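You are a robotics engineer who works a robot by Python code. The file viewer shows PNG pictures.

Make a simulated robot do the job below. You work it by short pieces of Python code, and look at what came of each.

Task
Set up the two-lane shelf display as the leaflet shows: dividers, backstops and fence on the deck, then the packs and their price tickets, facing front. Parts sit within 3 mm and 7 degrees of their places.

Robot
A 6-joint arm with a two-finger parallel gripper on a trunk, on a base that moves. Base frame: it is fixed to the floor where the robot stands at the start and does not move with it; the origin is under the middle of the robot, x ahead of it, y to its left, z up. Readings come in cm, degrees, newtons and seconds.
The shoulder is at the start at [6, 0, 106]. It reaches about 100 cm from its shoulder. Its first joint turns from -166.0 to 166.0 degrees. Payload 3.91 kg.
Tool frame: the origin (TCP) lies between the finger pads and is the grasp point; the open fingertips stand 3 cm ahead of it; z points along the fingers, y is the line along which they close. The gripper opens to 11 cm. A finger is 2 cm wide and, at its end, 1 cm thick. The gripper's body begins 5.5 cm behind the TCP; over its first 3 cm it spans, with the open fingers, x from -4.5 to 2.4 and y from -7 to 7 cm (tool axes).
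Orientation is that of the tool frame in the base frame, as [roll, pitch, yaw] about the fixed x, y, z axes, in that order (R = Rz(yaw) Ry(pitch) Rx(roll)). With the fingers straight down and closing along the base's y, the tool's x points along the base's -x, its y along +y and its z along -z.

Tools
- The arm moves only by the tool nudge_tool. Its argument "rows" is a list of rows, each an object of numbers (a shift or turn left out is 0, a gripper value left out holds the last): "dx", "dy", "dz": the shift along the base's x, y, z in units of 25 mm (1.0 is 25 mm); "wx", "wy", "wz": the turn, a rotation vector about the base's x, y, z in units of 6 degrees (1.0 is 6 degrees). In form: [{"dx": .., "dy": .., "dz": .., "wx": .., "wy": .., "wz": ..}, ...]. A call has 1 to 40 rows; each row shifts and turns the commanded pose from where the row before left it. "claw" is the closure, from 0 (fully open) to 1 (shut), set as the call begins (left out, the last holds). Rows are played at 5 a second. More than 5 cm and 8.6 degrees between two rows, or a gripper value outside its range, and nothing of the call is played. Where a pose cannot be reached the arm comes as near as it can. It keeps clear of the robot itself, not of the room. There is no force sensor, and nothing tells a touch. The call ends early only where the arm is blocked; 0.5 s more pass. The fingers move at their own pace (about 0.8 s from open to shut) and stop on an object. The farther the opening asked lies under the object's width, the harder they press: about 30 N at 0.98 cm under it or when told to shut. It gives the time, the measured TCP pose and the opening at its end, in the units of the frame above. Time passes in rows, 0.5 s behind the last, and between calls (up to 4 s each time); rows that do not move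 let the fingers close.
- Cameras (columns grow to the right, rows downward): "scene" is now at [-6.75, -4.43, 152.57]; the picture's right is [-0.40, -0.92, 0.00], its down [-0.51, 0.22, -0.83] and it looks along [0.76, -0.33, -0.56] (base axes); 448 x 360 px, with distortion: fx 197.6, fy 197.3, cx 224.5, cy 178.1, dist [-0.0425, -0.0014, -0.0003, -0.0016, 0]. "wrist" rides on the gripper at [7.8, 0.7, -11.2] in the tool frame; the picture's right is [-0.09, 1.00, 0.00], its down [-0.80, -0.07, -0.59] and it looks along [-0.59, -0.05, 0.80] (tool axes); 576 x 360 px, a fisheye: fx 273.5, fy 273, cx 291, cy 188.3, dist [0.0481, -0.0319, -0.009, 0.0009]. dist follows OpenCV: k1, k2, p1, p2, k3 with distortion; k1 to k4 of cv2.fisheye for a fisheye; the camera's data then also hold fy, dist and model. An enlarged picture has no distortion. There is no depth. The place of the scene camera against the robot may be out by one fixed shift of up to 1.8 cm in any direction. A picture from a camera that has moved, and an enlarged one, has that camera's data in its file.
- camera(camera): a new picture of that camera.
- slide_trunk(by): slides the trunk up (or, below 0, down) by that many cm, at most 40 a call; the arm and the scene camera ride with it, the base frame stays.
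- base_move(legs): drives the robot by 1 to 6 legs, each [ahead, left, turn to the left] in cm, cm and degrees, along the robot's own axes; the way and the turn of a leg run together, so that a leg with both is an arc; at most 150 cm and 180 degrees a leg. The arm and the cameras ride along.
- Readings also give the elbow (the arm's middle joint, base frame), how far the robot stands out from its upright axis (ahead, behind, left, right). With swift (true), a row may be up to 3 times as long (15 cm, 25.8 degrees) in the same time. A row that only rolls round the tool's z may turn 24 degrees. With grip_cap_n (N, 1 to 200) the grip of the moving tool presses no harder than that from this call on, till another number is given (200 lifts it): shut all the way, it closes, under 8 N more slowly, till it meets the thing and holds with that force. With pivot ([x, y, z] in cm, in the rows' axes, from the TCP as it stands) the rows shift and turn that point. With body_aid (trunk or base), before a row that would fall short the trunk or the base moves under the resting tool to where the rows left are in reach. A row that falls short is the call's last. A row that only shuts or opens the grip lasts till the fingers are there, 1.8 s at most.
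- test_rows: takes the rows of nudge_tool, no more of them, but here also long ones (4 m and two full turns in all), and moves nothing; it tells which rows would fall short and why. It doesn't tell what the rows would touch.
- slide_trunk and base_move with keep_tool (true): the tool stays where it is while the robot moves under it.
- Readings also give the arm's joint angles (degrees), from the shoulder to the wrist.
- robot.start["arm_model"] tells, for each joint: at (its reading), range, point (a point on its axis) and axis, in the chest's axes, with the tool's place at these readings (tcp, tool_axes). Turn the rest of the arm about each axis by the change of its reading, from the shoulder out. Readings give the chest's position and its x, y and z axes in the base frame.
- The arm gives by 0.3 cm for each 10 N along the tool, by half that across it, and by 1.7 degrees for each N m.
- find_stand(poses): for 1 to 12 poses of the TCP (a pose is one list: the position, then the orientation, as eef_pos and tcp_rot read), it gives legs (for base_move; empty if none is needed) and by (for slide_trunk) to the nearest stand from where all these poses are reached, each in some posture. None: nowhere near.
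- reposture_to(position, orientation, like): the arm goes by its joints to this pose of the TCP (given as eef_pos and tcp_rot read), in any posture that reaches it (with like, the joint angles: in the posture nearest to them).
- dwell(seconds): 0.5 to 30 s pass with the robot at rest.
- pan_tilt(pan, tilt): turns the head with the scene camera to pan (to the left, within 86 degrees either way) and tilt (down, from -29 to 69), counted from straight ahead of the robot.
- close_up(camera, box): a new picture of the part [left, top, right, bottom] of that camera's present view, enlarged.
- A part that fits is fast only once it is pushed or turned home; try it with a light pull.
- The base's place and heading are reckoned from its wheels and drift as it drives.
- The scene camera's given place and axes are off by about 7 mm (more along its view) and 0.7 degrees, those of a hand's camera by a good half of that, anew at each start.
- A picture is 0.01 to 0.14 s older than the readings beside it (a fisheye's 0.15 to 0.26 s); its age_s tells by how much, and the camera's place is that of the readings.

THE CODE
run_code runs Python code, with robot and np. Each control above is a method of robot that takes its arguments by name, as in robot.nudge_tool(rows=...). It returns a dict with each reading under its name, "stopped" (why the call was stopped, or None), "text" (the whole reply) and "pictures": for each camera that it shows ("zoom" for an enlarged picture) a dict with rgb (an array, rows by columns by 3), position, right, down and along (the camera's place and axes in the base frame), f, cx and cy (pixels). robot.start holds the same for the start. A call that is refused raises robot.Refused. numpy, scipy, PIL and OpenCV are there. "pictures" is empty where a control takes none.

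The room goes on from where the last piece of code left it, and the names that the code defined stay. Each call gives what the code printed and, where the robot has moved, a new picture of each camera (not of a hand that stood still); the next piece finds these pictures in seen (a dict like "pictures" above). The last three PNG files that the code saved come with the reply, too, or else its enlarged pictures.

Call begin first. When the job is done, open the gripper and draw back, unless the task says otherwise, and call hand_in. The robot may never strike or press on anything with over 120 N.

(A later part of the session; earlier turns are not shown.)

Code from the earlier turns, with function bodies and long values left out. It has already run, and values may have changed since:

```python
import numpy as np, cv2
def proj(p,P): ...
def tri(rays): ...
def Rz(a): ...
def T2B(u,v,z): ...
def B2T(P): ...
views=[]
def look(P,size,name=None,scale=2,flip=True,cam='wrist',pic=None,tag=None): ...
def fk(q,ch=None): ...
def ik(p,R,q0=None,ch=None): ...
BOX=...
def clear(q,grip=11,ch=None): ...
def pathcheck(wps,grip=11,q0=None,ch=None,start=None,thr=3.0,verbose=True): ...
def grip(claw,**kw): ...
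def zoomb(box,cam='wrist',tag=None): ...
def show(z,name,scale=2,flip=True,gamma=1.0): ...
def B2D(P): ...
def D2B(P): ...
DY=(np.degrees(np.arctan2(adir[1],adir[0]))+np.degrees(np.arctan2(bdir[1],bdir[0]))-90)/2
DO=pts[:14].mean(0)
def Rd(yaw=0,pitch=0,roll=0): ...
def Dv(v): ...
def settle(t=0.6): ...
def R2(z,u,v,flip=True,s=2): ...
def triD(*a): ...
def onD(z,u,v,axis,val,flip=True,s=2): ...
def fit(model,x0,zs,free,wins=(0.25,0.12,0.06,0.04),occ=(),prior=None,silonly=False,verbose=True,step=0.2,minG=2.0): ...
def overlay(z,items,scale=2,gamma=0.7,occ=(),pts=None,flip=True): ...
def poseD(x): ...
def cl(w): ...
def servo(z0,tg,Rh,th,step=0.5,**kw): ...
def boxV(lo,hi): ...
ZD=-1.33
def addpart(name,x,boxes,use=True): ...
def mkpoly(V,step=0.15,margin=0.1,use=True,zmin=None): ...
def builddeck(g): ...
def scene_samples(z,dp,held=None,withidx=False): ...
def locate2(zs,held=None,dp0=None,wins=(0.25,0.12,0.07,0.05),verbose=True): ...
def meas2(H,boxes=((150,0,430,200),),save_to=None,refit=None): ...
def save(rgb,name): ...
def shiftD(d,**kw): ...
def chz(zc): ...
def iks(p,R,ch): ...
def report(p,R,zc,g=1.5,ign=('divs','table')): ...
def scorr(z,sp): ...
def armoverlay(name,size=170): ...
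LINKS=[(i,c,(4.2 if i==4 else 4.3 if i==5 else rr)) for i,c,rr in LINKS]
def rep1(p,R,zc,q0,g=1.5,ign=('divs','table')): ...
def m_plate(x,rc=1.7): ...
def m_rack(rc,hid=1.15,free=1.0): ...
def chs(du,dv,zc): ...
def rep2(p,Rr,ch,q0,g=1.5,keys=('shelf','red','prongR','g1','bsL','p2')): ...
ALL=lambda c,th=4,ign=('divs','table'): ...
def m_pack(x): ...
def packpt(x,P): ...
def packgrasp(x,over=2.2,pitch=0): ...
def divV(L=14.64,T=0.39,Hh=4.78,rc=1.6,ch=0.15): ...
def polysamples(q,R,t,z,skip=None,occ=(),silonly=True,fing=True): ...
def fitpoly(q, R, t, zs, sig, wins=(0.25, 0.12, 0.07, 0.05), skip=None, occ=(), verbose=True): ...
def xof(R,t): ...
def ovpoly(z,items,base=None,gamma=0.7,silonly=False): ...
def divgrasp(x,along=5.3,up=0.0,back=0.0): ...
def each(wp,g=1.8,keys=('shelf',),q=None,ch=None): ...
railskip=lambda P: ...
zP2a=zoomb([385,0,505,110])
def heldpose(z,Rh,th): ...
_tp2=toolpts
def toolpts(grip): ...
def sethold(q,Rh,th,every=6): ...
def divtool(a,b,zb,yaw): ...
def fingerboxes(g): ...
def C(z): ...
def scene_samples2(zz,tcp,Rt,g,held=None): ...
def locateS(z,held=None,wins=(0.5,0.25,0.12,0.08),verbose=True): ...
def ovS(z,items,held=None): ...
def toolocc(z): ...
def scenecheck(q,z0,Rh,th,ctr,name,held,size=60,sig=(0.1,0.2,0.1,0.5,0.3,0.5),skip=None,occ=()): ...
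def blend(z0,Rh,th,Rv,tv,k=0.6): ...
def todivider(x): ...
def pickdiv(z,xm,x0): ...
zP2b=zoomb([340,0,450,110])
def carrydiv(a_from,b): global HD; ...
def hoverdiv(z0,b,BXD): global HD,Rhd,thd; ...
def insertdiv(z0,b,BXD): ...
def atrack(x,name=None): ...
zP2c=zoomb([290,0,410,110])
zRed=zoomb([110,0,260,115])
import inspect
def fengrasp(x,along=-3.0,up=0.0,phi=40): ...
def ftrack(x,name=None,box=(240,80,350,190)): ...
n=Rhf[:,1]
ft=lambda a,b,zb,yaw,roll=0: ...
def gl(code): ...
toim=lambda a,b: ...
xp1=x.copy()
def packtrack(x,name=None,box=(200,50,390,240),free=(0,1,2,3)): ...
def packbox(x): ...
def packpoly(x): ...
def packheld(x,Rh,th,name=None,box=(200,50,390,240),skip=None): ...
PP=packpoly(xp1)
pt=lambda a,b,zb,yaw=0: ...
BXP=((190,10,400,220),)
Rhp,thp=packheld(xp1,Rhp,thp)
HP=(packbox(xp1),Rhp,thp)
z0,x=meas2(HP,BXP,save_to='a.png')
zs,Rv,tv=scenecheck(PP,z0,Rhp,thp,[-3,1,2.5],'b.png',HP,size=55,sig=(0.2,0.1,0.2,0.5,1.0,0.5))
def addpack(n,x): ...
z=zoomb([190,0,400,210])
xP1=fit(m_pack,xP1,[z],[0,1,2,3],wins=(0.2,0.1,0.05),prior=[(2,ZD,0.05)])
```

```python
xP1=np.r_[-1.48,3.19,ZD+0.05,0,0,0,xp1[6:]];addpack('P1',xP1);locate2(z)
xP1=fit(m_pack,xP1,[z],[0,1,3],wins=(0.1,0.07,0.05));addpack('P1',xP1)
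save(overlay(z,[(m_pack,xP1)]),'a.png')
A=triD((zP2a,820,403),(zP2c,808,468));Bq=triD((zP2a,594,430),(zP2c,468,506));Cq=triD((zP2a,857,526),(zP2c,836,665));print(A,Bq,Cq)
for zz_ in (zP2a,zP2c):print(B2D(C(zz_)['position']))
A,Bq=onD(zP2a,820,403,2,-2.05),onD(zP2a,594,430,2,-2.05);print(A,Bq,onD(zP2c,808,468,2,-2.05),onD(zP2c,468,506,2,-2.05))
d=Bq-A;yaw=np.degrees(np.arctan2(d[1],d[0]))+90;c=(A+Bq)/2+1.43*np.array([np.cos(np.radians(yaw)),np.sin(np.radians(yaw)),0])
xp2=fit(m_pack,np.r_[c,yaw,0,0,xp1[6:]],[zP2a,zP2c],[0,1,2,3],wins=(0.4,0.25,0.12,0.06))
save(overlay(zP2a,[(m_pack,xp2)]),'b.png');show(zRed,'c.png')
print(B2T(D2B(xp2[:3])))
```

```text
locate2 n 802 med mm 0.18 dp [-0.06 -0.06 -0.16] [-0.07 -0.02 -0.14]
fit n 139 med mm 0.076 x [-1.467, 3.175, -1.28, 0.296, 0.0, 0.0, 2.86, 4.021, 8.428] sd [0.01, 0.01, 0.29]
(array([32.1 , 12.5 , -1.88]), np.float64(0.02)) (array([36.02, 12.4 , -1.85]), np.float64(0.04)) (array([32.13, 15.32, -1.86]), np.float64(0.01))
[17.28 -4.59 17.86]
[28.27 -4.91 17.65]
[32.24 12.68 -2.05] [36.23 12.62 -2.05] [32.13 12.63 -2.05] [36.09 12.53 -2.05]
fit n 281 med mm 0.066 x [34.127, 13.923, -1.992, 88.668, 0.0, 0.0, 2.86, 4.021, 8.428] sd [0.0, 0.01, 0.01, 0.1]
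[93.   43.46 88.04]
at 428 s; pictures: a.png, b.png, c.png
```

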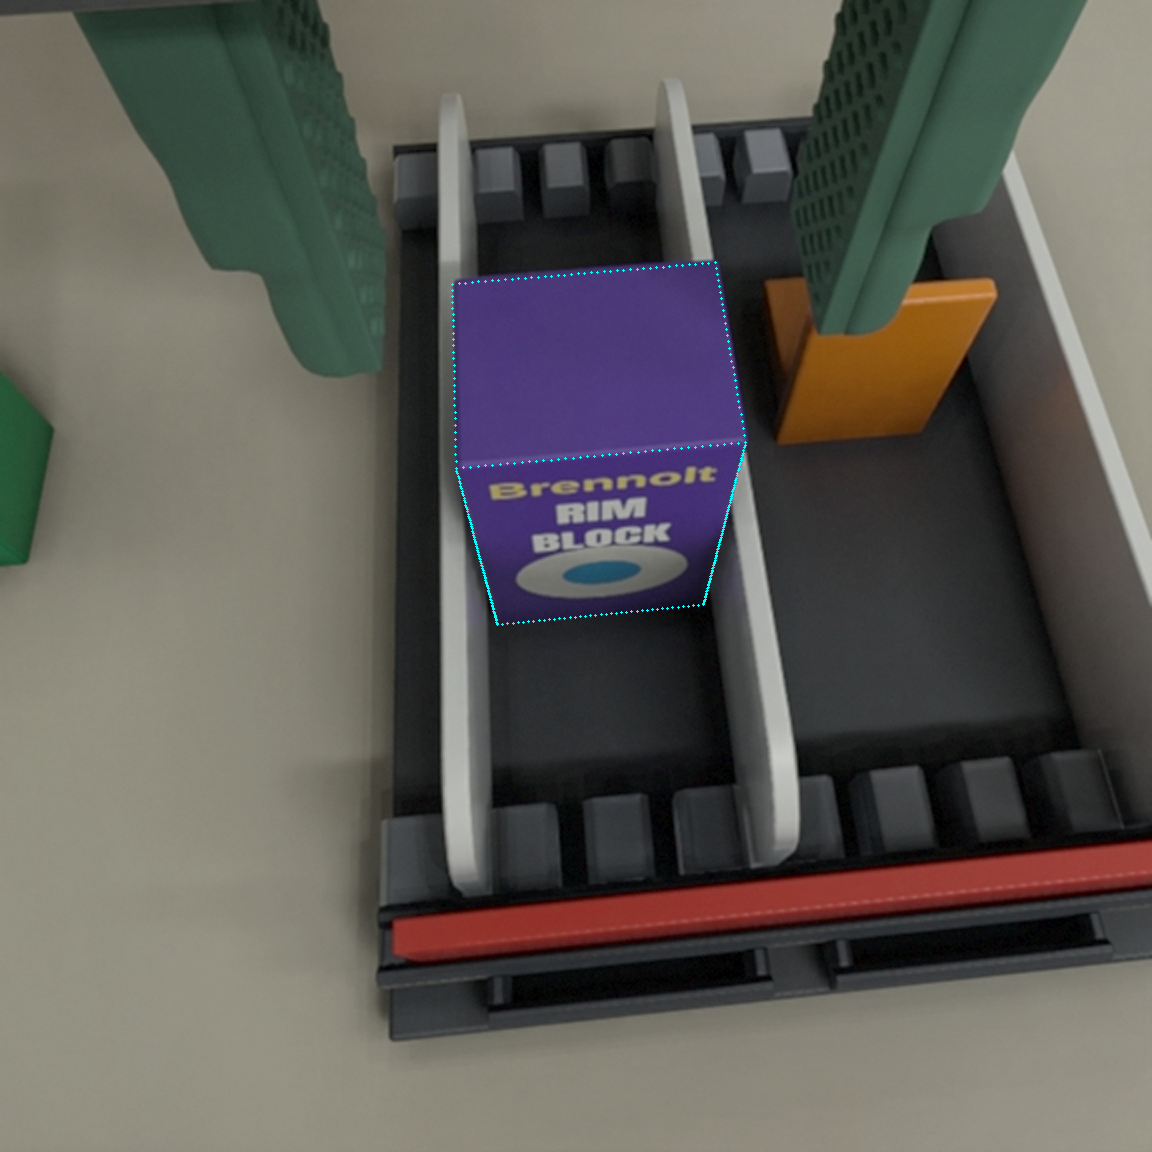

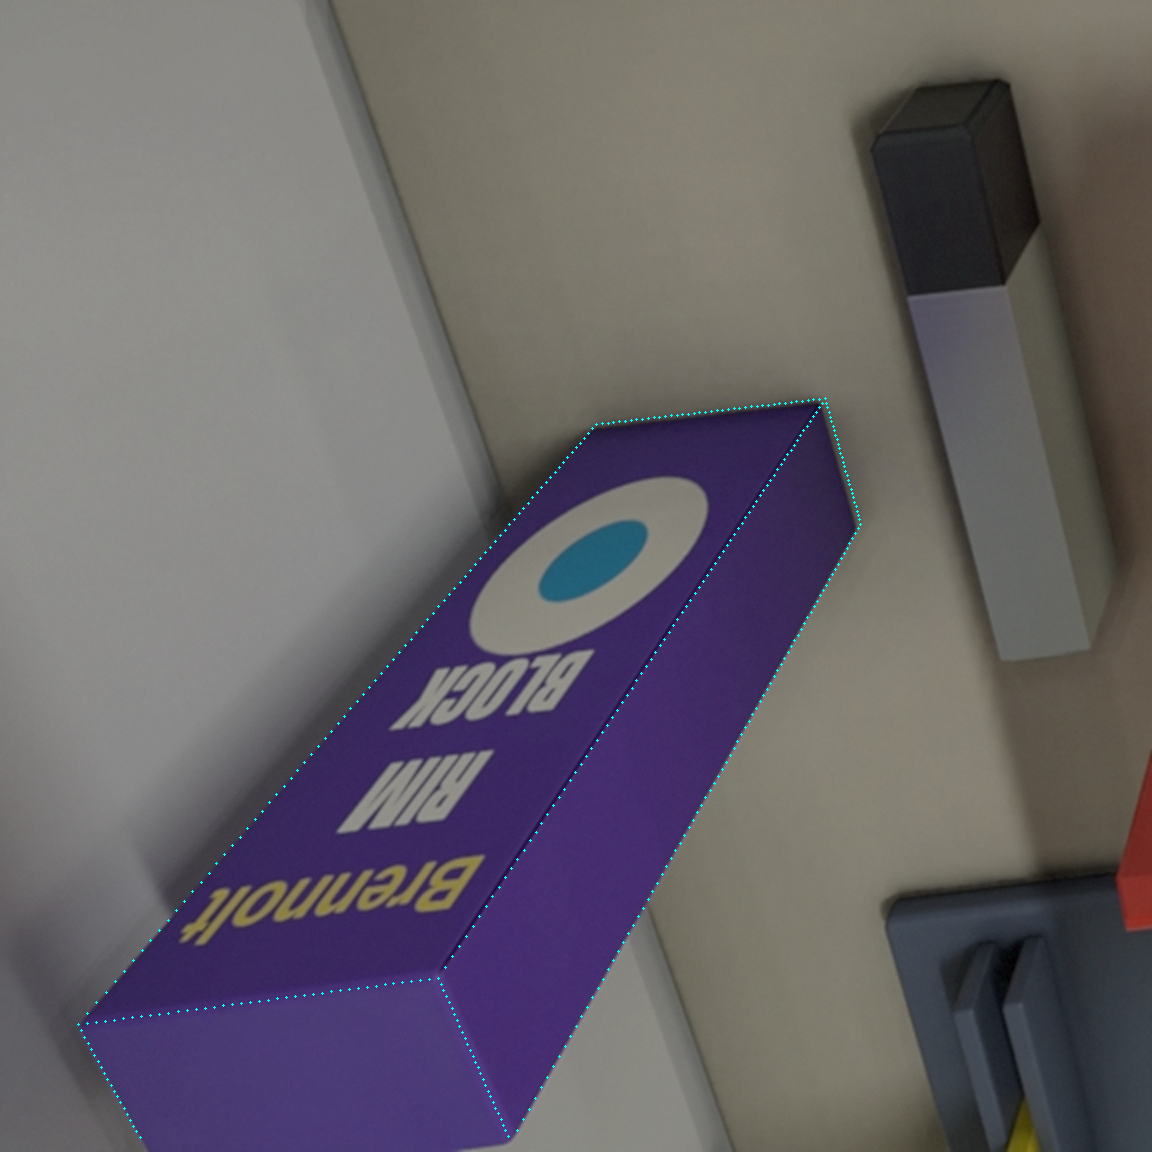

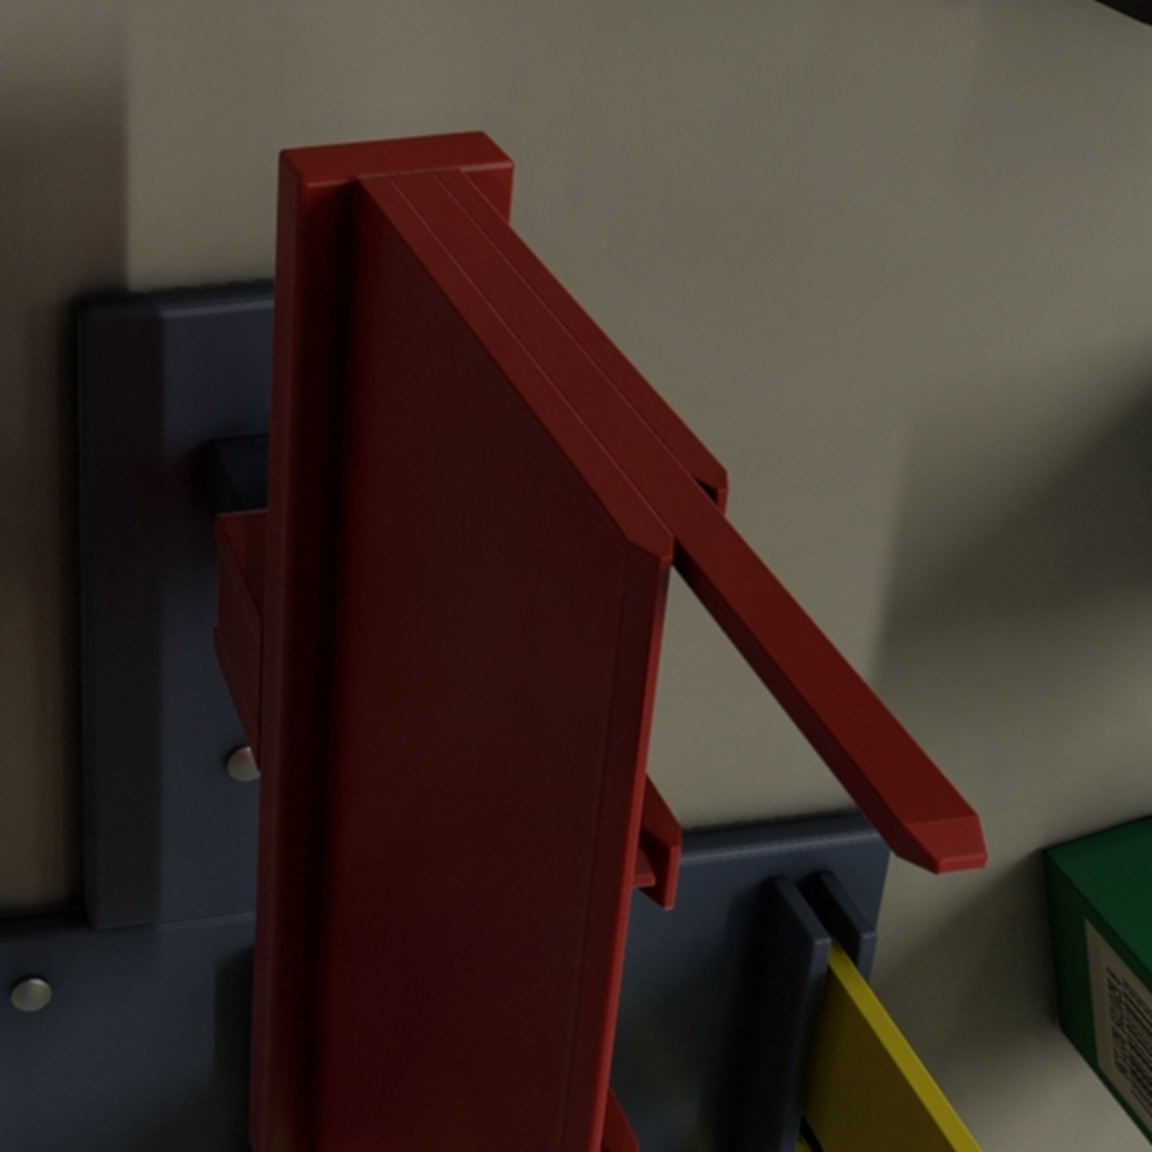

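```python
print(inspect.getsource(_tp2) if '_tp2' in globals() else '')
print(LINKS)
BOX.pop('p2',None)
def p2grasp(th_,side=1,pa=-0.3,pz=1.3,up=0,db=0,da=0,x=None):
    x=xp2 if x is None else x
    GR=Rd(x[3]+90,-th_) if side>0 else Rd(x[3]-90,th_)
    pad=packpt(x,[0,-pa,x[8]-pz+up])+Dv([da,db,0]);return pad-2.0*GR[:,2],GR
for side in (1,-1):
  for th_ in (38,44,50):
    p,R=p2grasp(th_,side);print('side',side,th_,B2D(p))
    for zc in (90,100,108): report(p,R,zc,g=5,ign=('table',))
```

```text
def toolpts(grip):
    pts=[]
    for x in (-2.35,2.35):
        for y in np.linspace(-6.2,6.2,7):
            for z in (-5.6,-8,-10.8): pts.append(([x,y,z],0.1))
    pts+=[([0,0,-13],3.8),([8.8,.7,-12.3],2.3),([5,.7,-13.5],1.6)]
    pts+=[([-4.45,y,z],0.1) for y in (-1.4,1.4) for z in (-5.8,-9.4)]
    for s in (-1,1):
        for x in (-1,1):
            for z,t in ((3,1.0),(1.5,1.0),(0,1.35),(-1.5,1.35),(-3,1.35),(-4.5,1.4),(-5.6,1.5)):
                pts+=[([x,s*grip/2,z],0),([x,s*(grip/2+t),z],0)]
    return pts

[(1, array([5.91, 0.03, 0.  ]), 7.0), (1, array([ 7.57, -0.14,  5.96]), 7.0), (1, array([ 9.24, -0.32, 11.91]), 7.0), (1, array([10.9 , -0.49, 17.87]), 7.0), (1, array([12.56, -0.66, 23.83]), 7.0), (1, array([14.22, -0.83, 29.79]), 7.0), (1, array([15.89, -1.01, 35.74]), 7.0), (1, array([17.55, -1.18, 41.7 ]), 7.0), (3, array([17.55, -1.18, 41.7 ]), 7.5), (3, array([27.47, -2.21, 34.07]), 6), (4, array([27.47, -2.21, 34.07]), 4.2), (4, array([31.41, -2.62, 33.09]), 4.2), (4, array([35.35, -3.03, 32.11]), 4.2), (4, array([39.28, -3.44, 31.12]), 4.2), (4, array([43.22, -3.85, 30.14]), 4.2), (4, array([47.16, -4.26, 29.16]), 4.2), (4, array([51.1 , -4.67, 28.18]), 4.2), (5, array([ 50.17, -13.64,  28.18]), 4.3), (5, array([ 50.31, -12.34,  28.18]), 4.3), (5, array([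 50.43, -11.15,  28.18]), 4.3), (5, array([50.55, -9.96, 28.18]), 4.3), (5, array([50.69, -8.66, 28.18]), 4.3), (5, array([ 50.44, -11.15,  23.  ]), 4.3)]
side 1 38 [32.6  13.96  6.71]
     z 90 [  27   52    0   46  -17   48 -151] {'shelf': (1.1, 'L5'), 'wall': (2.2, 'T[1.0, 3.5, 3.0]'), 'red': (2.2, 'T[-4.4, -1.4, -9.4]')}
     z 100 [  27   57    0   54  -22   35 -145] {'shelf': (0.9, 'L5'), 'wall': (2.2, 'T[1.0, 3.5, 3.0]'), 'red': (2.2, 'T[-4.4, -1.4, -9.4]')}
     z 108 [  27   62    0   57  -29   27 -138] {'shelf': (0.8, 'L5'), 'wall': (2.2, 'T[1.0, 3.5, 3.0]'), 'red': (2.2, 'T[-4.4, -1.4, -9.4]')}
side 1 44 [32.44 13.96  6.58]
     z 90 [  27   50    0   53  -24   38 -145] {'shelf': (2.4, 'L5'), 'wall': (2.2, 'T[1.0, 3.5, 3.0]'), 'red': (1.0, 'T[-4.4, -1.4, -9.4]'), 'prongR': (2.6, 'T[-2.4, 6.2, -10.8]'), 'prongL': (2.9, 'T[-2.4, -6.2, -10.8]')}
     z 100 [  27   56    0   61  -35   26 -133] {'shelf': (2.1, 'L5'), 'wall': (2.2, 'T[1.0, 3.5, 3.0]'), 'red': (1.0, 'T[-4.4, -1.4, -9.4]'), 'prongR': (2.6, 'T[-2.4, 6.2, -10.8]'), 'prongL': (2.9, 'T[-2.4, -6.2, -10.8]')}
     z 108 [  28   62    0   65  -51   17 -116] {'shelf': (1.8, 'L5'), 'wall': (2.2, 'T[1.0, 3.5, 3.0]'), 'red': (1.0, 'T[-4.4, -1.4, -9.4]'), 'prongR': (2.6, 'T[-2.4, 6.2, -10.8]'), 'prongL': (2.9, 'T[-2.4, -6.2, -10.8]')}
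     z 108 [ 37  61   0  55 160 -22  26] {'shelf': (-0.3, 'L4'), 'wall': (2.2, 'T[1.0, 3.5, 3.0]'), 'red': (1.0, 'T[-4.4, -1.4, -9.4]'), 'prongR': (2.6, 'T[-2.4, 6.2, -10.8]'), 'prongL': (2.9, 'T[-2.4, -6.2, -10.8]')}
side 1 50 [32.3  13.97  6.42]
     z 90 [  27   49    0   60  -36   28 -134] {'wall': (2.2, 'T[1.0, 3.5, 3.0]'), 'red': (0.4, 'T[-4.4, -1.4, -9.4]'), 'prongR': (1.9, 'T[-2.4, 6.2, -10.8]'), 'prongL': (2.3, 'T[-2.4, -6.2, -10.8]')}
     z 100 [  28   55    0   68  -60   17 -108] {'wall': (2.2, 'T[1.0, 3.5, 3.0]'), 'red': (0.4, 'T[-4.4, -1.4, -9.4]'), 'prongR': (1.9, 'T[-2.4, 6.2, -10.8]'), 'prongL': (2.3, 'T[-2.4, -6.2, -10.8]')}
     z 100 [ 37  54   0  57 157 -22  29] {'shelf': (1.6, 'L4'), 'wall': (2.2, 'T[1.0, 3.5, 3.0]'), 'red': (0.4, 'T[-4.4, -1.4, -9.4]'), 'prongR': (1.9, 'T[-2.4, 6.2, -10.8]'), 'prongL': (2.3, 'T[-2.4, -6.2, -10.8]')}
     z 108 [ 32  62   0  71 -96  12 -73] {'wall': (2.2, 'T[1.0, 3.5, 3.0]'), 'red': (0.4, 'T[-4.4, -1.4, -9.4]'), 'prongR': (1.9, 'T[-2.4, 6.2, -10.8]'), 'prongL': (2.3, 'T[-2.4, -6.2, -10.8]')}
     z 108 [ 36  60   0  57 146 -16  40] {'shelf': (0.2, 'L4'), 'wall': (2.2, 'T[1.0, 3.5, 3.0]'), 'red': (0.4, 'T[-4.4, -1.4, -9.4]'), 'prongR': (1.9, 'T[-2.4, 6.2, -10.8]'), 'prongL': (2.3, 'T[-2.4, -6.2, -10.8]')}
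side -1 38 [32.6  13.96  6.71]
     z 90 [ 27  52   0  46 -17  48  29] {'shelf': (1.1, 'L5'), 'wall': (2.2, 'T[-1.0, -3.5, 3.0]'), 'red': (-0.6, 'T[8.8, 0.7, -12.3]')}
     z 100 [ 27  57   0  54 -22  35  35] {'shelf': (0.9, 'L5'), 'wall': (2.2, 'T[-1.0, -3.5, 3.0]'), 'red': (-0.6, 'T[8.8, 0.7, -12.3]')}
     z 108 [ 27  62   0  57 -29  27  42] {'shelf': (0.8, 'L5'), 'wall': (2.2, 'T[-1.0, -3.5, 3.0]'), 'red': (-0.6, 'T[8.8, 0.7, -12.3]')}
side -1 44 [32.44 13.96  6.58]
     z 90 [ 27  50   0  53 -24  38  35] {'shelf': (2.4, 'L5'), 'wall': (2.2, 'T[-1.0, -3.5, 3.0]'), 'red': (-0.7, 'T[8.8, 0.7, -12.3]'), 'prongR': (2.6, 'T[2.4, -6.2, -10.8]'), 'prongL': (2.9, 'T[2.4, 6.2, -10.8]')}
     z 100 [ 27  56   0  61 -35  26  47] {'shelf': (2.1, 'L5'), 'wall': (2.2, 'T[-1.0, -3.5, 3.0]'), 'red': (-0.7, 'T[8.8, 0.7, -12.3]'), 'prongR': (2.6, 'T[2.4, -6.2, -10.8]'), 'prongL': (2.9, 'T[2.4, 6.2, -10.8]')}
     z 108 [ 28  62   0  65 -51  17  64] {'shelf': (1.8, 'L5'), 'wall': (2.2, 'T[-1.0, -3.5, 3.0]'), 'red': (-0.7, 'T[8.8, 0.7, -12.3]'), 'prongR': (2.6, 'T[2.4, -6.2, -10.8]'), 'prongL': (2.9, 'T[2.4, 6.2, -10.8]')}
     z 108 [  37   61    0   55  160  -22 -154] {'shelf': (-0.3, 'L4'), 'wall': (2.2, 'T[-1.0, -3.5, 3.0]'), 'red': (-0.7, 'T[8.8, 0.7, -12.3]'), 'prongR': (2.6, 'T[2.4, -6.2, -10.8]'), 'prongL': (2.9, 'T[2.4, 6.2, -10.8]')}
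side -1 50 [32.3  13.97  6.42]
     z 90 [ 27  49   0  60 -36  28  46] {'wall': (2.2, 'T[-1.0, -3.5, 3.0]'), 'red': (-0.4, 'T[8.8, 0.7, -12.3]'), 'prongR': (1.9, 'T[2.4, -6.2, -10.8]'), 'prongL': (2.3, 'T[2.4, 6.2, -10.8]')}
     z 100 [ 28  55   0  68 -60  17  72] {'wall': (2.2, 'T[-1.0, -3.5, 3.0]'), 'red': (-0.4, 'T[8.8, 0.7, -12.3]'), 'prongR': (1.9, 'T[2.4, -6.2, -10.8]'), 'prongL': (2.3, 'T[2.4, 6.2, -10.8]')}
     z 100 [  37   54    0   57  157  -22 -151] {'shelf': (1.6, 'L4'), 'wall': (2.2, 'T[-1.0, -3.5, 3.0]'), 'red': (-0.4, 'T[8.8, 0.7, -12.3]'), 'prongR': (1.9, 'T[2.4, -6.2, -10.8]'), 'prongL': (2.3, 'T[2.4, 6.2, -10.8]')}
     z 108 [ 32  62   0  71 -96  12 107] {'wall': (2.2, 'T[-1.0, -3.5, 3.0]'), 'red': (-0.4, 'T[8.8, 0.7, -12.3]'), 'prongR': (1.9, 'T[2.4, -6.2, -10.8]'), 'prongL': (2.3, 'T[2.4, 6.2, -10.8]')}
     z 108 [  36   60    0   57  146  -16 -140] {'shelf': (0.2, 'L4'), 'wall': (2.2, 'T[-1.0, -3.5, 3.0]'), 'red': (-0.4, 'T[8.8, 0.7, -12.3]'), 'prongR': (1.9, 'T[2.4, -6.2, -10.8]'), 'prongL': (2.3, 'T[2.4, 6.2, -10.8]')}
at 428 s; pictures: none, as the robot has not moved
```

```python
def ovbox(z,boxes,name=None,scale=2):
    im=overlay(z,[],flip=False,scale=scale)
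    for k in boxes:
        lo,hi=BOX[k];q=mkpoly(boxV(lo,hi),step=0.3);P=np.array([T2B(v) for v in q['P']]);zz=C(z);P=P[(P-zz['position'])@zz['along']>2]
        for u,v in proj(zz,P):
            if abs(u)<5000 and abs(v)<5000: cv2.circle(im,(int(round((u+.5)*scale-.5)),int(round((v+.5)*scale-.5))),1,(0,255,255),-1)
    im=im[::-1,::-1].copy() if z['cam']=='wrist' else im
    if name: save(im,name)
    return im
ovbox(zRed,['red','prongR','prongL'],'a.png');ovbox(zP2b,['red','prongR','prongL'],'b.png')
print(B2D(C(zRed)['position']),B2D(C(zP2b)['position']))
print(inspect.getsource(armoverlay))
zs=look(D2B([24,14,5]),70,cam='scene');ovbox(zs,['red','prongR','prongL'],'c.png')
```

```text
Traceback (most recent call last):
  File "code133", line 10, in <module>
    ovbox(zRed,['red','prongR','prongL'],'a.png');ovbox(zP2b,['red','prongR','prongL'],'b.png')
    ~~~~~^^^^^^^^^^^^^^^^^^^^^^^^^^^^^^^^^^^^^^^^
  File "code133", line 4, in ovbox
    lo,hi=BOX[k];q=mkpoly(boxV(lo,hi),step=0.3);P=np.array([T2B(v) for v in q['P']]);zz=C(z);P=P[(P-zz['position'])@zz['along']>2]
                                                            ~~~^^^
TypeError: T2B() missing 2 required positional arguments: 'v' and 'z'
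at 428 s; pictures: none, as the robot has not moved
```

```python
def ovbox(z,boxes,name=None,scale=2):
    im=overlay(z,[],flip=False,scale=scale)
    for k in boxes:
        lo,hi=BOX[k];q=mkpoly(boxV(lo,hi),step=0.3);P=np.array([T2B(*v) for v in q['P']]);zz=C(z);P=P[(P-zz['position'])@zz['along']>2]
        for u,v in proj(zz,P):
            if abs(u)<5000 and abs(v)<5000: cv2.circle(im,(int(round((u+.5)*scale-.5)),int(round((v+.5)*scale-.5))),1,(0,255,255),-1)
    im=im[::-1,::-1].copy() if z['cam']=='wrist' else im
    if name: save(im,name)
    return im
ovbox(zRed,['red','prongR','prongL'],'a.png');ovbox(zP2b,['red','prongR','prongL'],'b.png')
print(B2D(C(zRed)['position']),B2D(C(zP2b)['position']))
zs=look(D2B([24,14,5]),70,cam='scene');ovbox(zs,['red','prongR','prongL'],'c.png')
```

```text
[28.27 -4.91 17.65] [22.83 -4.85 17.87]
at 428 s; pictures: a.png, b.png, c.png
```

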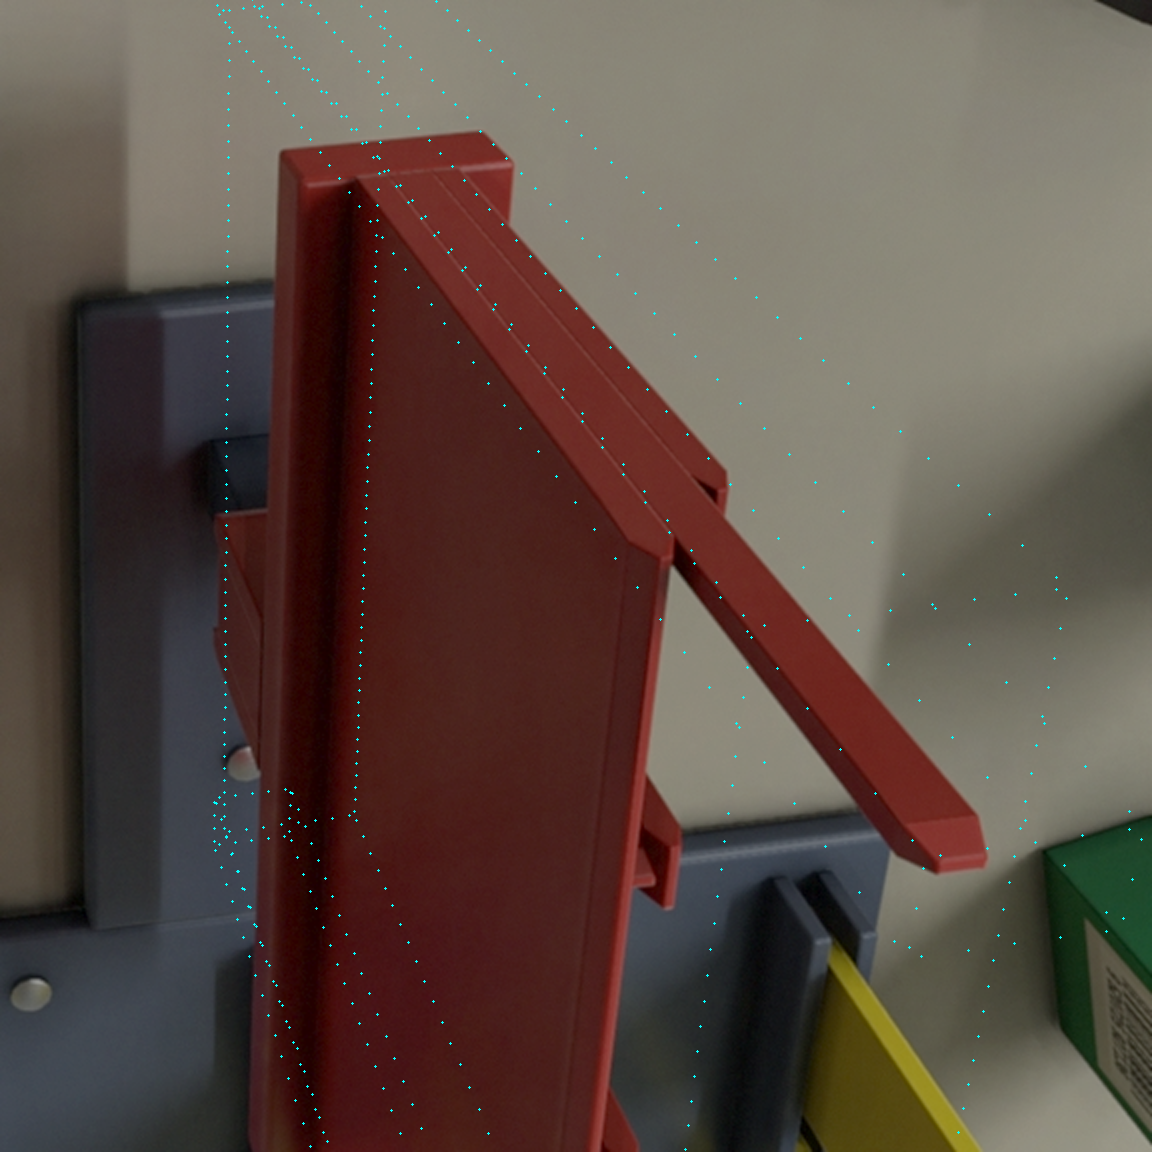

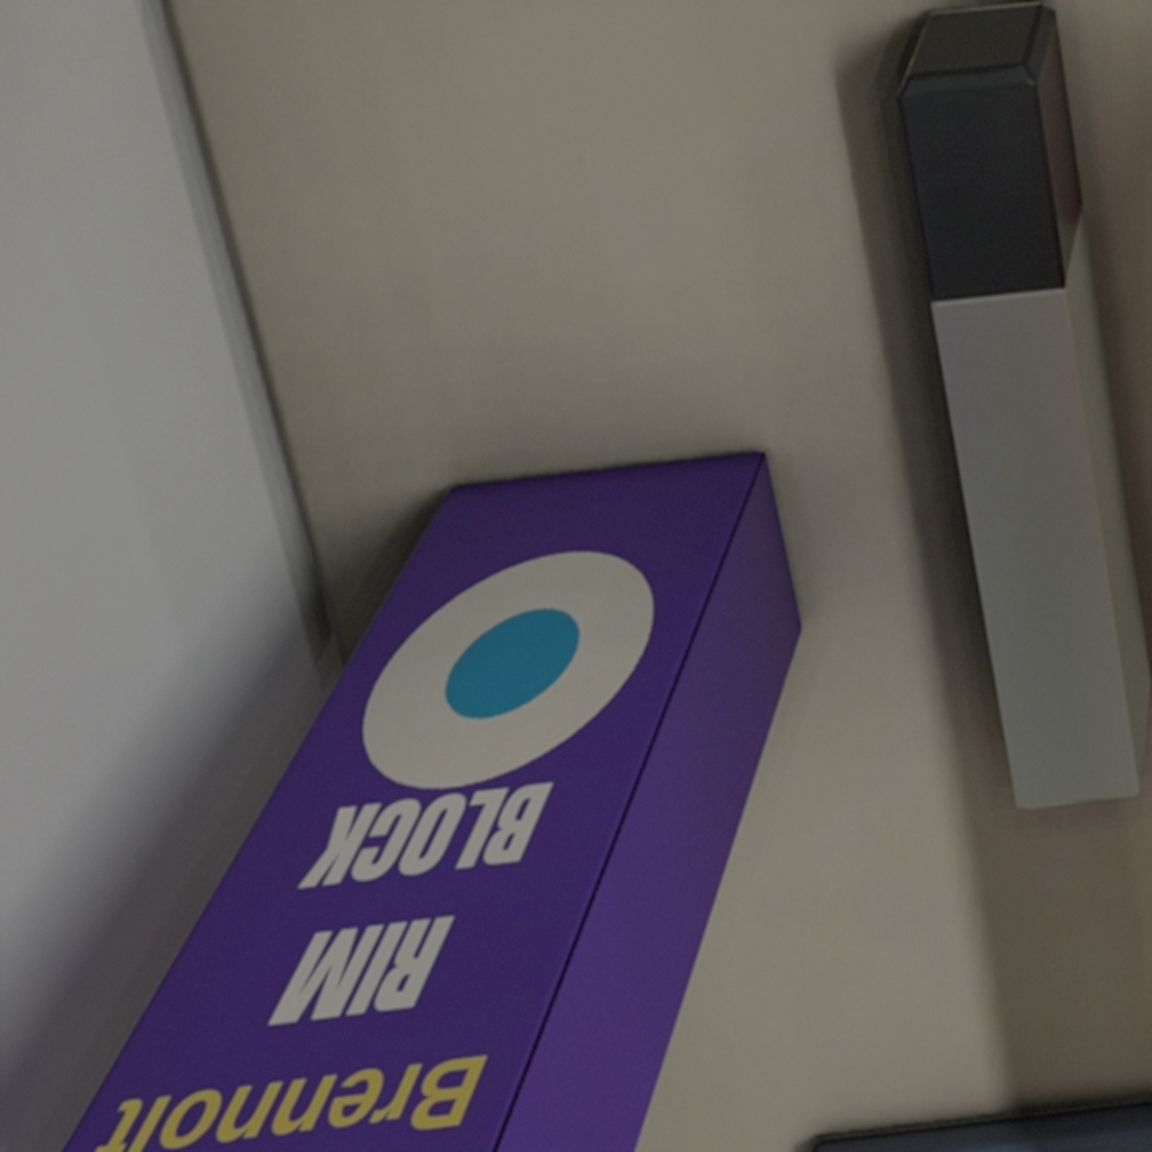

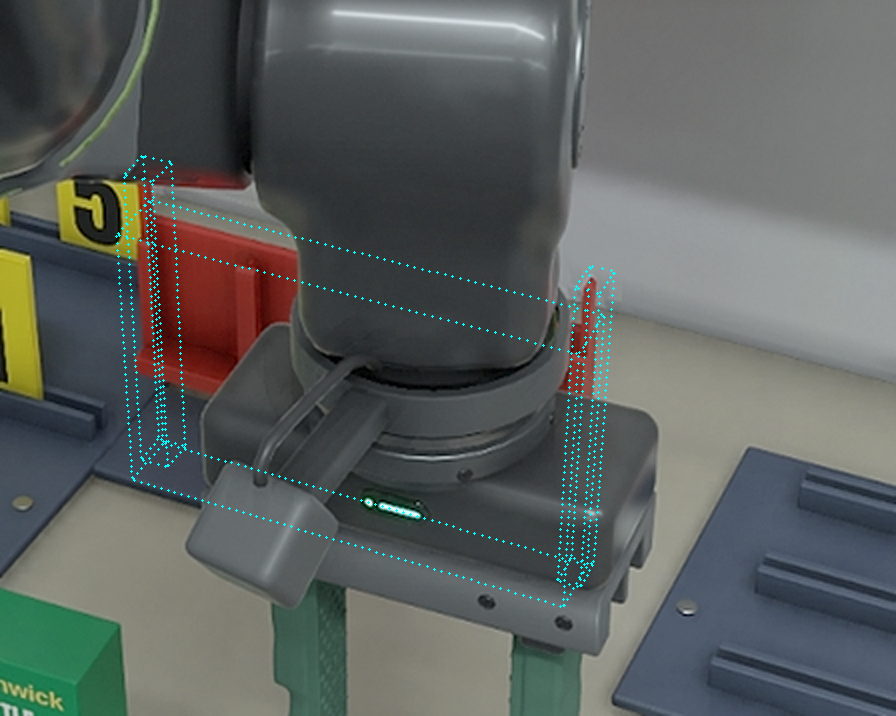

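```python
tip=tri([R2(zRed,962,862),R2(zs,592,280,False)]);print(B2D(tip[0]),tip[1],B2T(tip[0]))
bt=B2D(tip[0])[1]
for nm,u,v in (('backtop',668,557),('backtop_ch',625,537),('fronttop',727,485),('prong back',893,848),('prong front',977,818),('foot back',300,184),('foot front',513,163)):
    P=onD(zRed,u,v,1,bt-0.15);print(nm,P,B2T(D2B(P)))
```

```text
[21.13  5.78 11.23] [0.0511847741646617, 0.05118477416467945] [ 80.23  34.97 101.26]
backtop [21.56  5.63  8.8 ] [80.66 34.84 98.83]
backtop_ch [21.78  5.63  8.56] [80.89 34.84 98.59]
fronttop [20.61  5.63  8.2 ] [79.71 34.81 98.23]
prong back [21.56  5.63 11.13] [ 80.66  34.84 101.15]
prong front [20.87  5.63 11.03] [ 79.97  34.82 101.05]
foot back [22.48  5.63  3.25] [81.58 34.86 93.28]
foot front [19.84  5.63  3.37] [78.95 34.79 93.4 ]
at 428 s; pictures: none, as the robot has not moved
```

```python
BOX['red']=([79.4,34.7,88],[81.0,52.9,98.9]);BOX['redfoot']=([78.8,34.7,88],[81.7,52.9,93.5]);BOX['prongR']=([79.9,34.7,88],[80.8,35.4,101.35]);BOX['prongL']=([79.3,52,88],[80.9,53.2,101.5])
P=np.array([B2T(onD(zP2a,u,v,2,zz_)@Rz(DY).T+DO) for u,v,zz_ in ((875,148,-0.4),(970,128,-0.4),(1003,660,-0.4),(1092,648,-0.4),(920,88,-2),(1005,80,-2),(1115,580,-2))]);print(P)
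BOX['post']=((P.min(0)-[0.1,0.1,0]).tolist(),(P.max(0)+0.1).tolist())
# lower outline of the tool in its x-z plane (camera up)
prof=np.array([(-1,3),(-1,-5.5),(-4.55,-5.7),(-4.55,-9.5),(-3.9,-11.0),(-3.9,-17),(-4.3,-19),(-4.3,-27)])
prof=np.vstack([np.linspace(prof[i],prof[i+1],12) for i in range(len(prof)-1)])
def side2d(a,z,th_):
    s,c=np.sin(np.radians(th_)),np.cos(np.radians(th_));return np.c_[a+prof[:,0]*c+prof[:,1]*s,z+prof[:,0]*s-prof[:,1]*c]
def d2(P,lo,hi):
    d=np.maximum(np.array(lo)-P,P-np.array(hi));return (np.linalg.norm(np.maximum(d,0),axis=1)+np.minimum(d.max(1),0)).min()
def evalp(a,z,th_,zc=92):
    P=side2d(a,z,th_);R=Rd(178.6,-th_);sh=9
    for b in (14,6,-2):
        q,e=ik(D2B([a,b,z]),R,[30,50,0,55,-30,35,-140],chz(zc));c=clear(q,5,chz(zc));sh=min(sh,c['shelf'][0])
    return dict(shelf=sh,wall=c['wall'][0],prong=d2(P,(20.8,0),(21.7,11.3)),red=d2(P,(20.4,0),(21.9,8.9)),pack=d2(P,(32.1,-2),(36.15,6.5)))
best=[]
for th_ in (38,41,44,47,50,53):
    for a in (29.5,30.5,31.5,32.5,33.3):
        for z in (8.5,9,9.5,10,10.5):
            e=evalp(a,z,th_);best.append((min(e['shelf'],e['prong'],e['wall'],e['pack']*1.5),a,z,th_,{k:round(float(v),1) for k,v in e.items()}))
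for b in sorted(best,key=lambda t:-t[0])[:6]: print('entry',b)
for th_ in (40,42,44,46,48):
    p,R=p2grasp(th_);g=B2D(p);print(th_,g,{k:round(float(v),1) for k,v in evalp(g[0],g[2],th_).items()},{k:round(float(v),1) for k,v in evalp(g[0]-0.2,g[2]+1.0,th_).items()})
```

```text
[[88.05 36.04 89.63]
 [86.53 35.86 89.63]
 [88.07 46.58 89.63]
 [86.49 46.55 89.63]
 [88.07 35.99 88.03]
 [86.65 36.   88.03]
 [86.64 46.89 88.03]]
entry (0.8, 32.5, 10, 53, {'shelf': 0.8, 'wall': 1.5, 'prong': 0.9, 'red': 2.7, 'pack': 0.9})
entry (0.7, 33.3, 10, 53, {'shelf': 0.8, 'wall': 0.7, 'prong': 1.5, 'red': 3.2, 'pack': 0.9})
entry (np.float64(0.5938791307448446), 33.3, 9.5, 53, {'shelf': 1.3, 'wall': 0.7, 'prong': 1.3, 'red': 2.8, 'pack': 0.4})
entry (np.float64(0.5528912421867509), 32.5, 9.5, 53, {'shelf': 1.3, 'wall': 1.5, 'prong': 0.6, 'red': 2.3, 'pack': 0.4})
entry (np.float64(0.4583890917321045), 32.5, 9.5, 50, {'shelf': 0.7, 'wall': 1.6, 'prong': 1.0, 'red': 2.7, 'pack': 0.3})
entry (np.float64(0.4583890917321045), 33.3, 9.5, 50, {'shelf': 0.7, 'wall': 0.8, 'prong': 1.6, 'red': 3.2, 'pack': 0.3})
40 [32.54 13.96  6.67] {'shelf': 1.5, 'wall': 1.8, 'prong': 1.1, 'red': 2.2, 'pack': -1.6} {'shelf': 0.5, 'wall': 2.0, 'prong': 1.3, 'red': 2.7, 'pack': -1.4}
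42 [32.49 13.96  6.62] {'shelf': 1.9, 'wall': 1.8, 'prong': 0.8, 'red': 1.8, 'pack': -1.7} {'shelf': 0.9, 'wall': 2.0, 'prong': 0.9, 'red': 2.3, 'pack': -1.5}
44 [32.44 13.96  6.58] {'shelf': 2.3, 'wall': 1.8, 'prong': 0.4, 'red': 1.4, 'pack': -1.7} {'shelf': 1.3, 'wall': 2.0, 'prong': 0.6, 'red': 2.0, 'pack': -1.5}
46 [32.39 13.96  6.53] {'shelf': 2.7, 'wall': 1.8, 'prong': 0.1, 'red': 1.0, 'pack': -1.8} {'shelf': 1.8, 'wall': 2.0, 'prong': 0.3, 'red': 1.6, 'pack': -1.6}
48 [32.34 13.96  6.47] {'shelf': 3.2, 'wall': 1.8, 'prong': -0.1, 'red': 0.6, 'pack': -1.8} {'shelf': 2.2, 'wall': 2.0, 'prong': -0.0, 'red': 1.2, 'pack': -1.6}
at 428 s; pictures: none, as the robot has not moved
```

```python
cand=[v for v in views if v['cam']=='scene' and abs(B2D(v['tcp'])[1]+27.7)<1 and B2D(v['tcp'])[0]>19]
print([(v['id'],B2D(v['tcp']),v['f']) for v in cand])
def ovtool(z,name,zc,q0):
    zz=C(z);p,R=z['tcp'],z['R'];q,e=ik(p,R,q0,chz(zc));_,_,Ts=fk(q,chz(zc))
    im=cv2.resize((255*(z['rgb']/255.)**0.6).astype(np.uint8),None,fx=3,fy=3,interpolation=cv2.INTER_CUBIC);th=np.linspace(0,2*np.pi,40)
    def circ(P,rr,col):
        d=P-zz['position'];d/=np.linalg.norm(d);e1=np.cross(d,[0,0,1]);e1/=np.linalg.norm(e1);e2=np.cross(d,e1)
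        cv2.polylines(im,[((proj(zz,P+rr*(np.cos(th)[:,None]*e1+np.sin(th)[:,None]*e2))+.5)*3-.5).astype(np.int32)],True,col,1)
    for i,c,rr in LINKS:
        if i==5: circ(Ts[i][0]@c+Ts[i][1],rr,(0,255,255));print(np.round(R.T@(Ts[i][0]@c+Ts[i][1]-p),1),end=' ')
    for c,rr in (([0,0,-13],3.8),([0,0,-15],3.8),([8.8,.7,-12.3],2.3)): circ(p+R@np.array(c),rr,(255,0,255))
    for y in (-1.4,1.4):
        P=np.array([p+R@np.array(c) for c in ([-2.35,y,-5.8],[-4.45,y,-5.8],[-4.45,y,-9.4],[-2.35,y,-9.4])]);cv2.polylines(im,[((proj(zz,P)+.5)*3-.5).astype(np.int32)],True,(255,255,0),1)
    for y in (-6.2,6.2):
        P=np.array([p+R@np.array(c) for c in ([-2.35,y,-5.6],[2.35,y,-5.6],[2.35,y,-10.8],[-2.35,y,-10.8])]);cv2.polylines(im,[((proj(zz,P)+.5)*3-.5).astype(np.int32)],True,(255,255,0),1)
    for u,zs_ in ((75.9,119.15),): cv2.polylines(im,[((proj(zz,np.array([T2B(u,v,zs_) for v in (0,30)]))+.5)*3-.5).astype(np.int32)],False,(255,0,0),1)
    save(im,name)
ovtool(cand[0],'a.png',97.4,[53.3,55.8,0,55.7,-42.7,70.7,-79.2])
```

```text
[(179, array([ 20.46, -27.74,   6.07]), 714.3), (181, array([ 24.34, -27.63,   5.98]), 775.5), (184, array([ 24.34, -27.88,   3.5 ]), 1699.4), (187, array([ 24.3 , -27.84,   5.2 ]), 1699.4)]
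[  2.5  -0.5 -20.5] [  1.2  -0.2 -20.5] [  0.   -0.  -20.5] [ -1.2   0.2 -20.5] [ -2.5   0.5 -20.5] [ -0.   -0.  -15.3]
at 428 s; pictures: a.png
```

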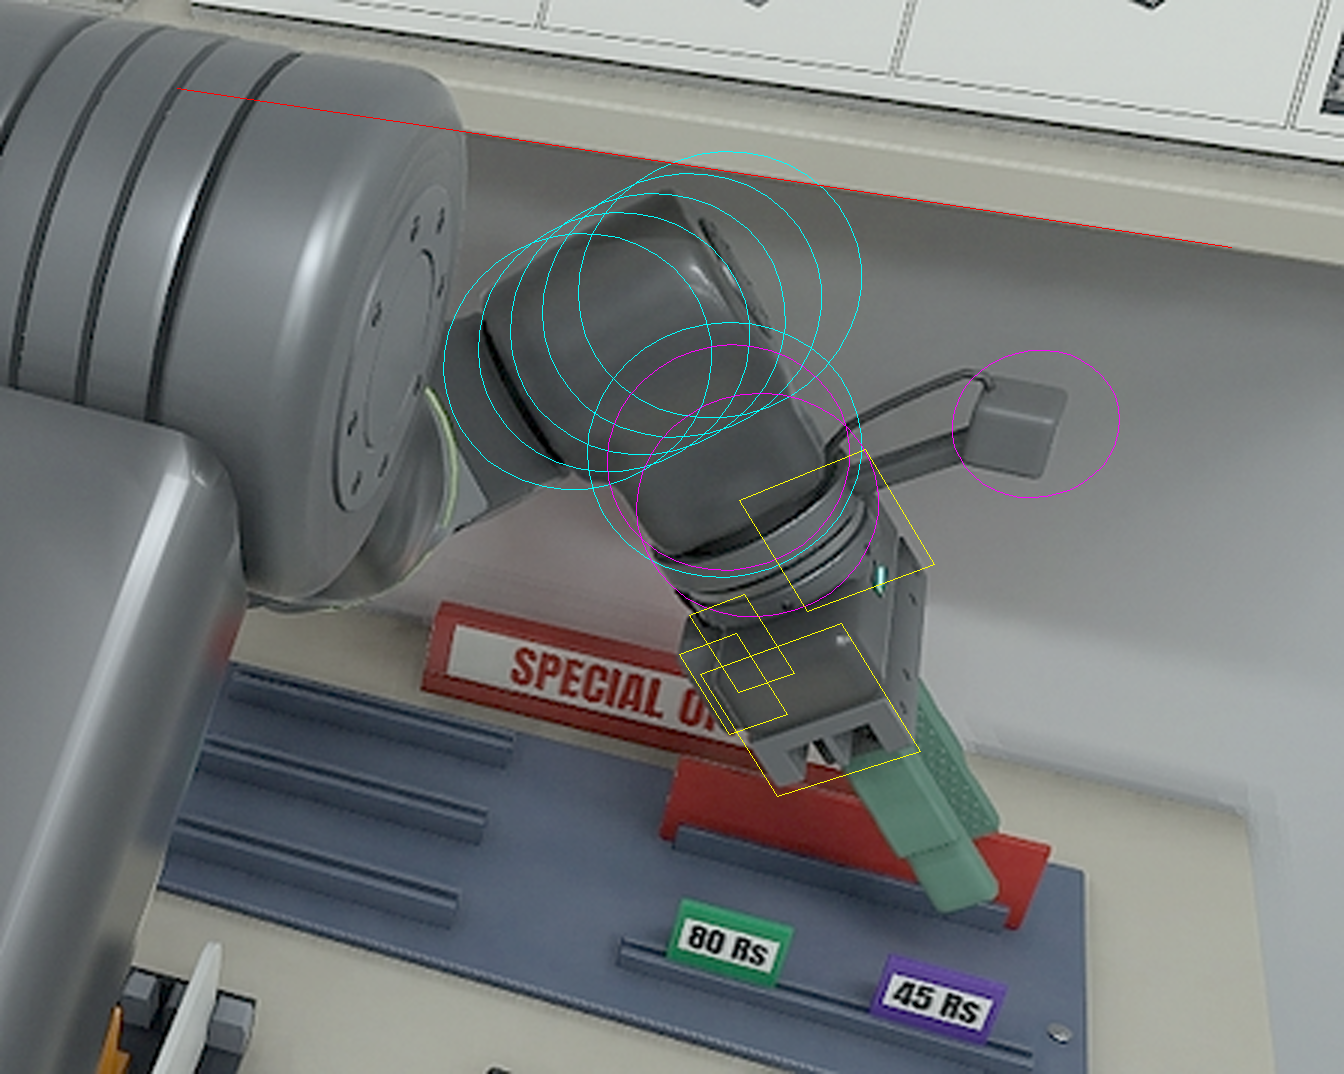

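```python
import heapq
prof=np.array([(1,3),(-1,3),(-1,-5.5),(-4.55,-5.7),(-4.55,-9.5),(-3.9,-11.0),(-3.9,-17),(-4.3,-19),(-4.3,-24)])
prof=np.vstack([np.linspace(prof[i],prof[i+1],12) for i in range(len(prof)-1)])
def c2(a,z,th_):
    s,c=np.sin(np.radians(th_)),np.cos(np.radians(th_));T_=lambda x,zz:np.array([[a+x*c+zz*s,z+x*s-zz*c]]);P=side2d(a,z,th_)
    sh=min(d2(T_(x,zz),(16.7,29.1),(50,70))-r for x,zz,r in ((8.8,-12.3,2.2),(6,-13.8,1.6),(0,-20.5,4.9)))
    return min(sh,d2(P,(20.4,0),(21.9,8.9)),37.4-P[:,0].max())
As=np.arange(12,33.1,0.5);Zs=np.arange(6.5,20.1,0.5)
for thmax in (50,56,62,68):
    Ts_=np.arange(40,thmax+.1,2);G=np.array([[[c2(a,z,t) for t in Ts_] for z in Zs] for a in As])
    goal=(int(np.argmin(abs(As-32.5))),0,0);pq=[(-G[goal],0,goal,None)];seen_={}
    while pq:
        c,l,n,par=heapq.heappop(pq)
        if n in seen_: continue
        seen_[n]=par
        if n[0]==0: break
        for d in np.ndindex(3,3,3):
            m=tuple(np.array(n)+d-1)
            if m not in seen_ and all(0<=m[i]<G.shape[i] for i in range(3)): heapq.heappush(pq,(max(c,-G[m]),l+np.linalg.norm(np.array(d)-1),m,n))
    path=[]
    while n is not None: path.append((As[n[0]],Zs[n[1]],Ts_[n[2]],round(G[n],1)));n=seen_[n]
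    print(thmax,'clear',-c,[tuple(float(v) for v in p) for p in path[::3]])
```

```text
50 clear 0.25534571967039454 [(12.0, 12.0, 50.0, 5.8), (13.5, 12.0, 50.0, 4.4), (15.0, 12.0, 50.0, 3.1), (16.5, 12.0, 50.0, 2.0), (18.0, 12.0, 50.0, 0.8), (19.5, 12.0, 50.0, 0.4), (21.0, 11.5, 48.0, 0.4), (22.5, 11.5, 46.0, 0.5), (24.0, 11.5, 46.0, 0.5), (25.5, 11.5, 46.0, 0.5), (27.0, 11.5, 46.0, 0.5), (28.5, 10.0, 46.0, 0.8), (30.0, 9.0, 46.0, 1.1), (31.5, 7.5, 42.0, 1.5)]
56 clear 0.794231430918338 [(12.0, 12.5, 56.0, 6.0), (13.5, 12.5, 56.0, 4.7), (15.0, 12.5, 56.0, 3.5), (16.5, 12.5, 56.0, 2.2), (18.0, 12.5, 56.0, 1.2), (19.5, 12.5, 56.0, 1.1), (21.0, 12.0, 56.0, 0.9), (22.5, 11.5, 54.0, 1.1), (24.0, 11.5, 54.0, 1.1), (25.5, 11.5, 54.0, 1.1), (27.0, 11.5, 54.0, 1.1), (28.5, 11.5, 54.0, 1.1), (30.0, 11.0, 52.0, 1.3), (31.0, 9.5, 50.0, 1.7), (32.5, 8.0, 46.0, 2.0), (32.5, 6.5, 40.0, 2.0)]
62 clear 1.550891846303041 [(12.0, 13.0, 62.0, 6.3), (13.5, 13.0, 62.0, 5.0), (15.0, 13.0, 62.0, 3.7), (16.5, 13.0, 62.0, 2.5), (18.0, 13.0, 62.0, 1.8), (19.5, 13.0, 62.0, 1.8), (21.0, 12.5, 62.0, 1.7), (22.5, 11.5, 60.0, 1.6), (24.0, 11.0, 56.0, 1.7), (25.5, 11.0, 54.0, 1.6), (27.0, 11.0, 54.0, 1.6), (28.5, 11.0, 54.0, 1.6), (30.0, 11.0, 54.0, 1.6), (31.5, 9.5, 52.0, 1.8), (32.5, 8.0, 46.0, 2.0), (32.5, 6.5, 40.0, 2.0)]
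68 clear 1.550891846303041 [(12.0, 13.0, 62.0, 6.3), (13.5, 13.0, 62.0, 5.0), (15.0, 13.0, 62.0, 3.7), (16.5, 13.0, 62.0, 2.5), (18.0, 13.0, 62.0, 1.8), (19.5, 13.0, 62.0, 1.8), (21.0, 12.5, 62.0, 1.7), (22.5, 11.5, 60.0, 1.6), (24.0, 11.0, 56.0, 1.7), (25.5, 11.0, 54.0, 1.6), (27.0, 11.0, 54.0, 1.6), (28.5, 11.0, 54.0, 1.6), (30.0, 11.0, 54.0, 1.6), (31.5, 9.5, 52.0, 1.8), (32.5, 8.0, 46.0, 2.0), (32.5, 6.5, 40.0, 2.0)]
at 428 s; pictures: none, as the robot has not moved
```

```python
YW=xp2[3]+90
def ep(a,z,t,b=None): return D2B([a,xp2[1]+(34.13-a)*0.0233 if b is None else b,z]),Rd(YW,-t)
entry=[ep(10,13.5,62),ep(20,13,62),ep(22.5,11.5,60),ep(24.5,11,55),ep(30,10.8,54),ep(31.5,9.3,50),ep(32.4,7.8,45),ep(32.5,6.7,41)]
exit_=[ep(32.4,7.4,41),ep(32.1,7.4,41,2),ep(31.9,7.4,41,-4),ep(24,7.9,41,-5),ep(12,8.5,41,-9)]
for zc in (86,92,100,108):
    sols=iks(*entry[0],chz(zc));print('trunk',zc,[np.round(s).astype(int).tolist() for s in sols])
    for s in sols:
        ok,w,q=pathcheck(entry[1:],grip=6,q0=s,ch=chz(zc),start=entry[0],thr=2.6)
        if ok: pathcheck(exit_,grip=2.9,q0=q,ch=chz(zc),start=entry[-1],thr=2.6)
```

```text
trunk 86 [[20, 17, 0, 101, -83, 24, -84], [28, 15, 0, 86, 137, -26, 50]]
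q end [  26.61   49.52    0.     44.74  -18.54   48.29 -151.1 ] {'shelf': (0.9, 'L5'), 'wall': (2.2, 'T[1.0, 4.0, 3.0]'), 'red': (1.5, 'T[-1.0, -4.0, 1.5]'), 'prongR': (1.9, 'T[-2.4, 6.2, -5.6]'), 'prongL': (2.4, 'T[-2.4, -6.2, -5.6]')}
IK problem 1.4166840289258006e-14 [  43.12   31.09    0.     71.14   -5.13   37.01 -172.36]
IK problem 4.542796478344008e-14 [ 37.04  44.02   0.    48.32 166.82 -38.95  17.28]
trunk 92 [[24, 21, 0, 107, -108, 22, -59], [26, 19, 0, 90, 121, -22, 68]]
q end [  26.71   51.63    0.     51.09  -21.43   40.29 -147.09] {'shelf': (0.5, 'L5'), 'wall': (2.2, 'T[1.0, 4.0, 3.0]'), 'red': (1.5, 'T[-1.0, -4.0, 1.5]'), 'prongR': (1.9, 'T[-2.4, 6.2, -5.6]'), 'prongL': (2.4, 'T[-2.4, -6.2, -5.6]')}
IK problem 3.029780331623634e-14 [  44.71   28.66    0.     84.8    -4.72   25.7  -173.41]
IK problem 7.835667459879336e-14 [ 36.97  46.39   0.    53.44 164.07 -31.71  20.66]
trunk 100 [[28, 28, 0, 110, -136, 25, -32], [22, 26, 0, 94, 93, -23, 100]]
q end [  26.95   56.05    0.     57.16  -27.3    30.63 -140.  ] {'shelf': (0.2, 'L5'), 'wall': (2.2, 'T[1.0, 4.0, 3.0]'), 'red': (1.5, 'T[-1.0, -4.0, 1.5]'), 'prongR': (1.9, 'T[-2.4, 6.2, -5.6]'), 'prongL': (2.4, 'T[-2.4, -6.2, -5.6]')}
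IK problem 1.187021973994117e-13 [  46.65   30.18    0.     97.81   -4.04   11.08 -175.17]
IK problem 4.7918054144264727e-14 [ 37.34  53.71   0.    53.74 164.58 -28.95  21.01]
trunk 108 [[18, 36, 0, 97, 68, -28, 130], [29, 38, 0, 111, -150, 34, -17]]
IK problem 7.403041541201223e-14 [ 37.52  60.99   0.    53.54 164.36 -25.81  21.95]
q end [  27.49   61.96    0.     61.07  -37.4    22.04 -129.06] {'shelf': (0.3, 'L5'), 'wall': (2.2, 'T[1.0, 4.0, 3.0]'), 'red': (1.5, 'T[-1.0, -4.0, 1.5]'), 'prongR': (1.9, 'T[-2.4, 6.2, -5.6]'), 'prongL': (2.4, 'T[-2.4, -6.2, -5.6]')}
IK problem 0.11288510738372194 [  44.92   47.93    0.     89.38  -40.47    2.62 -137.37]
at 428 s; pictures: none, as the robot has not moved
```

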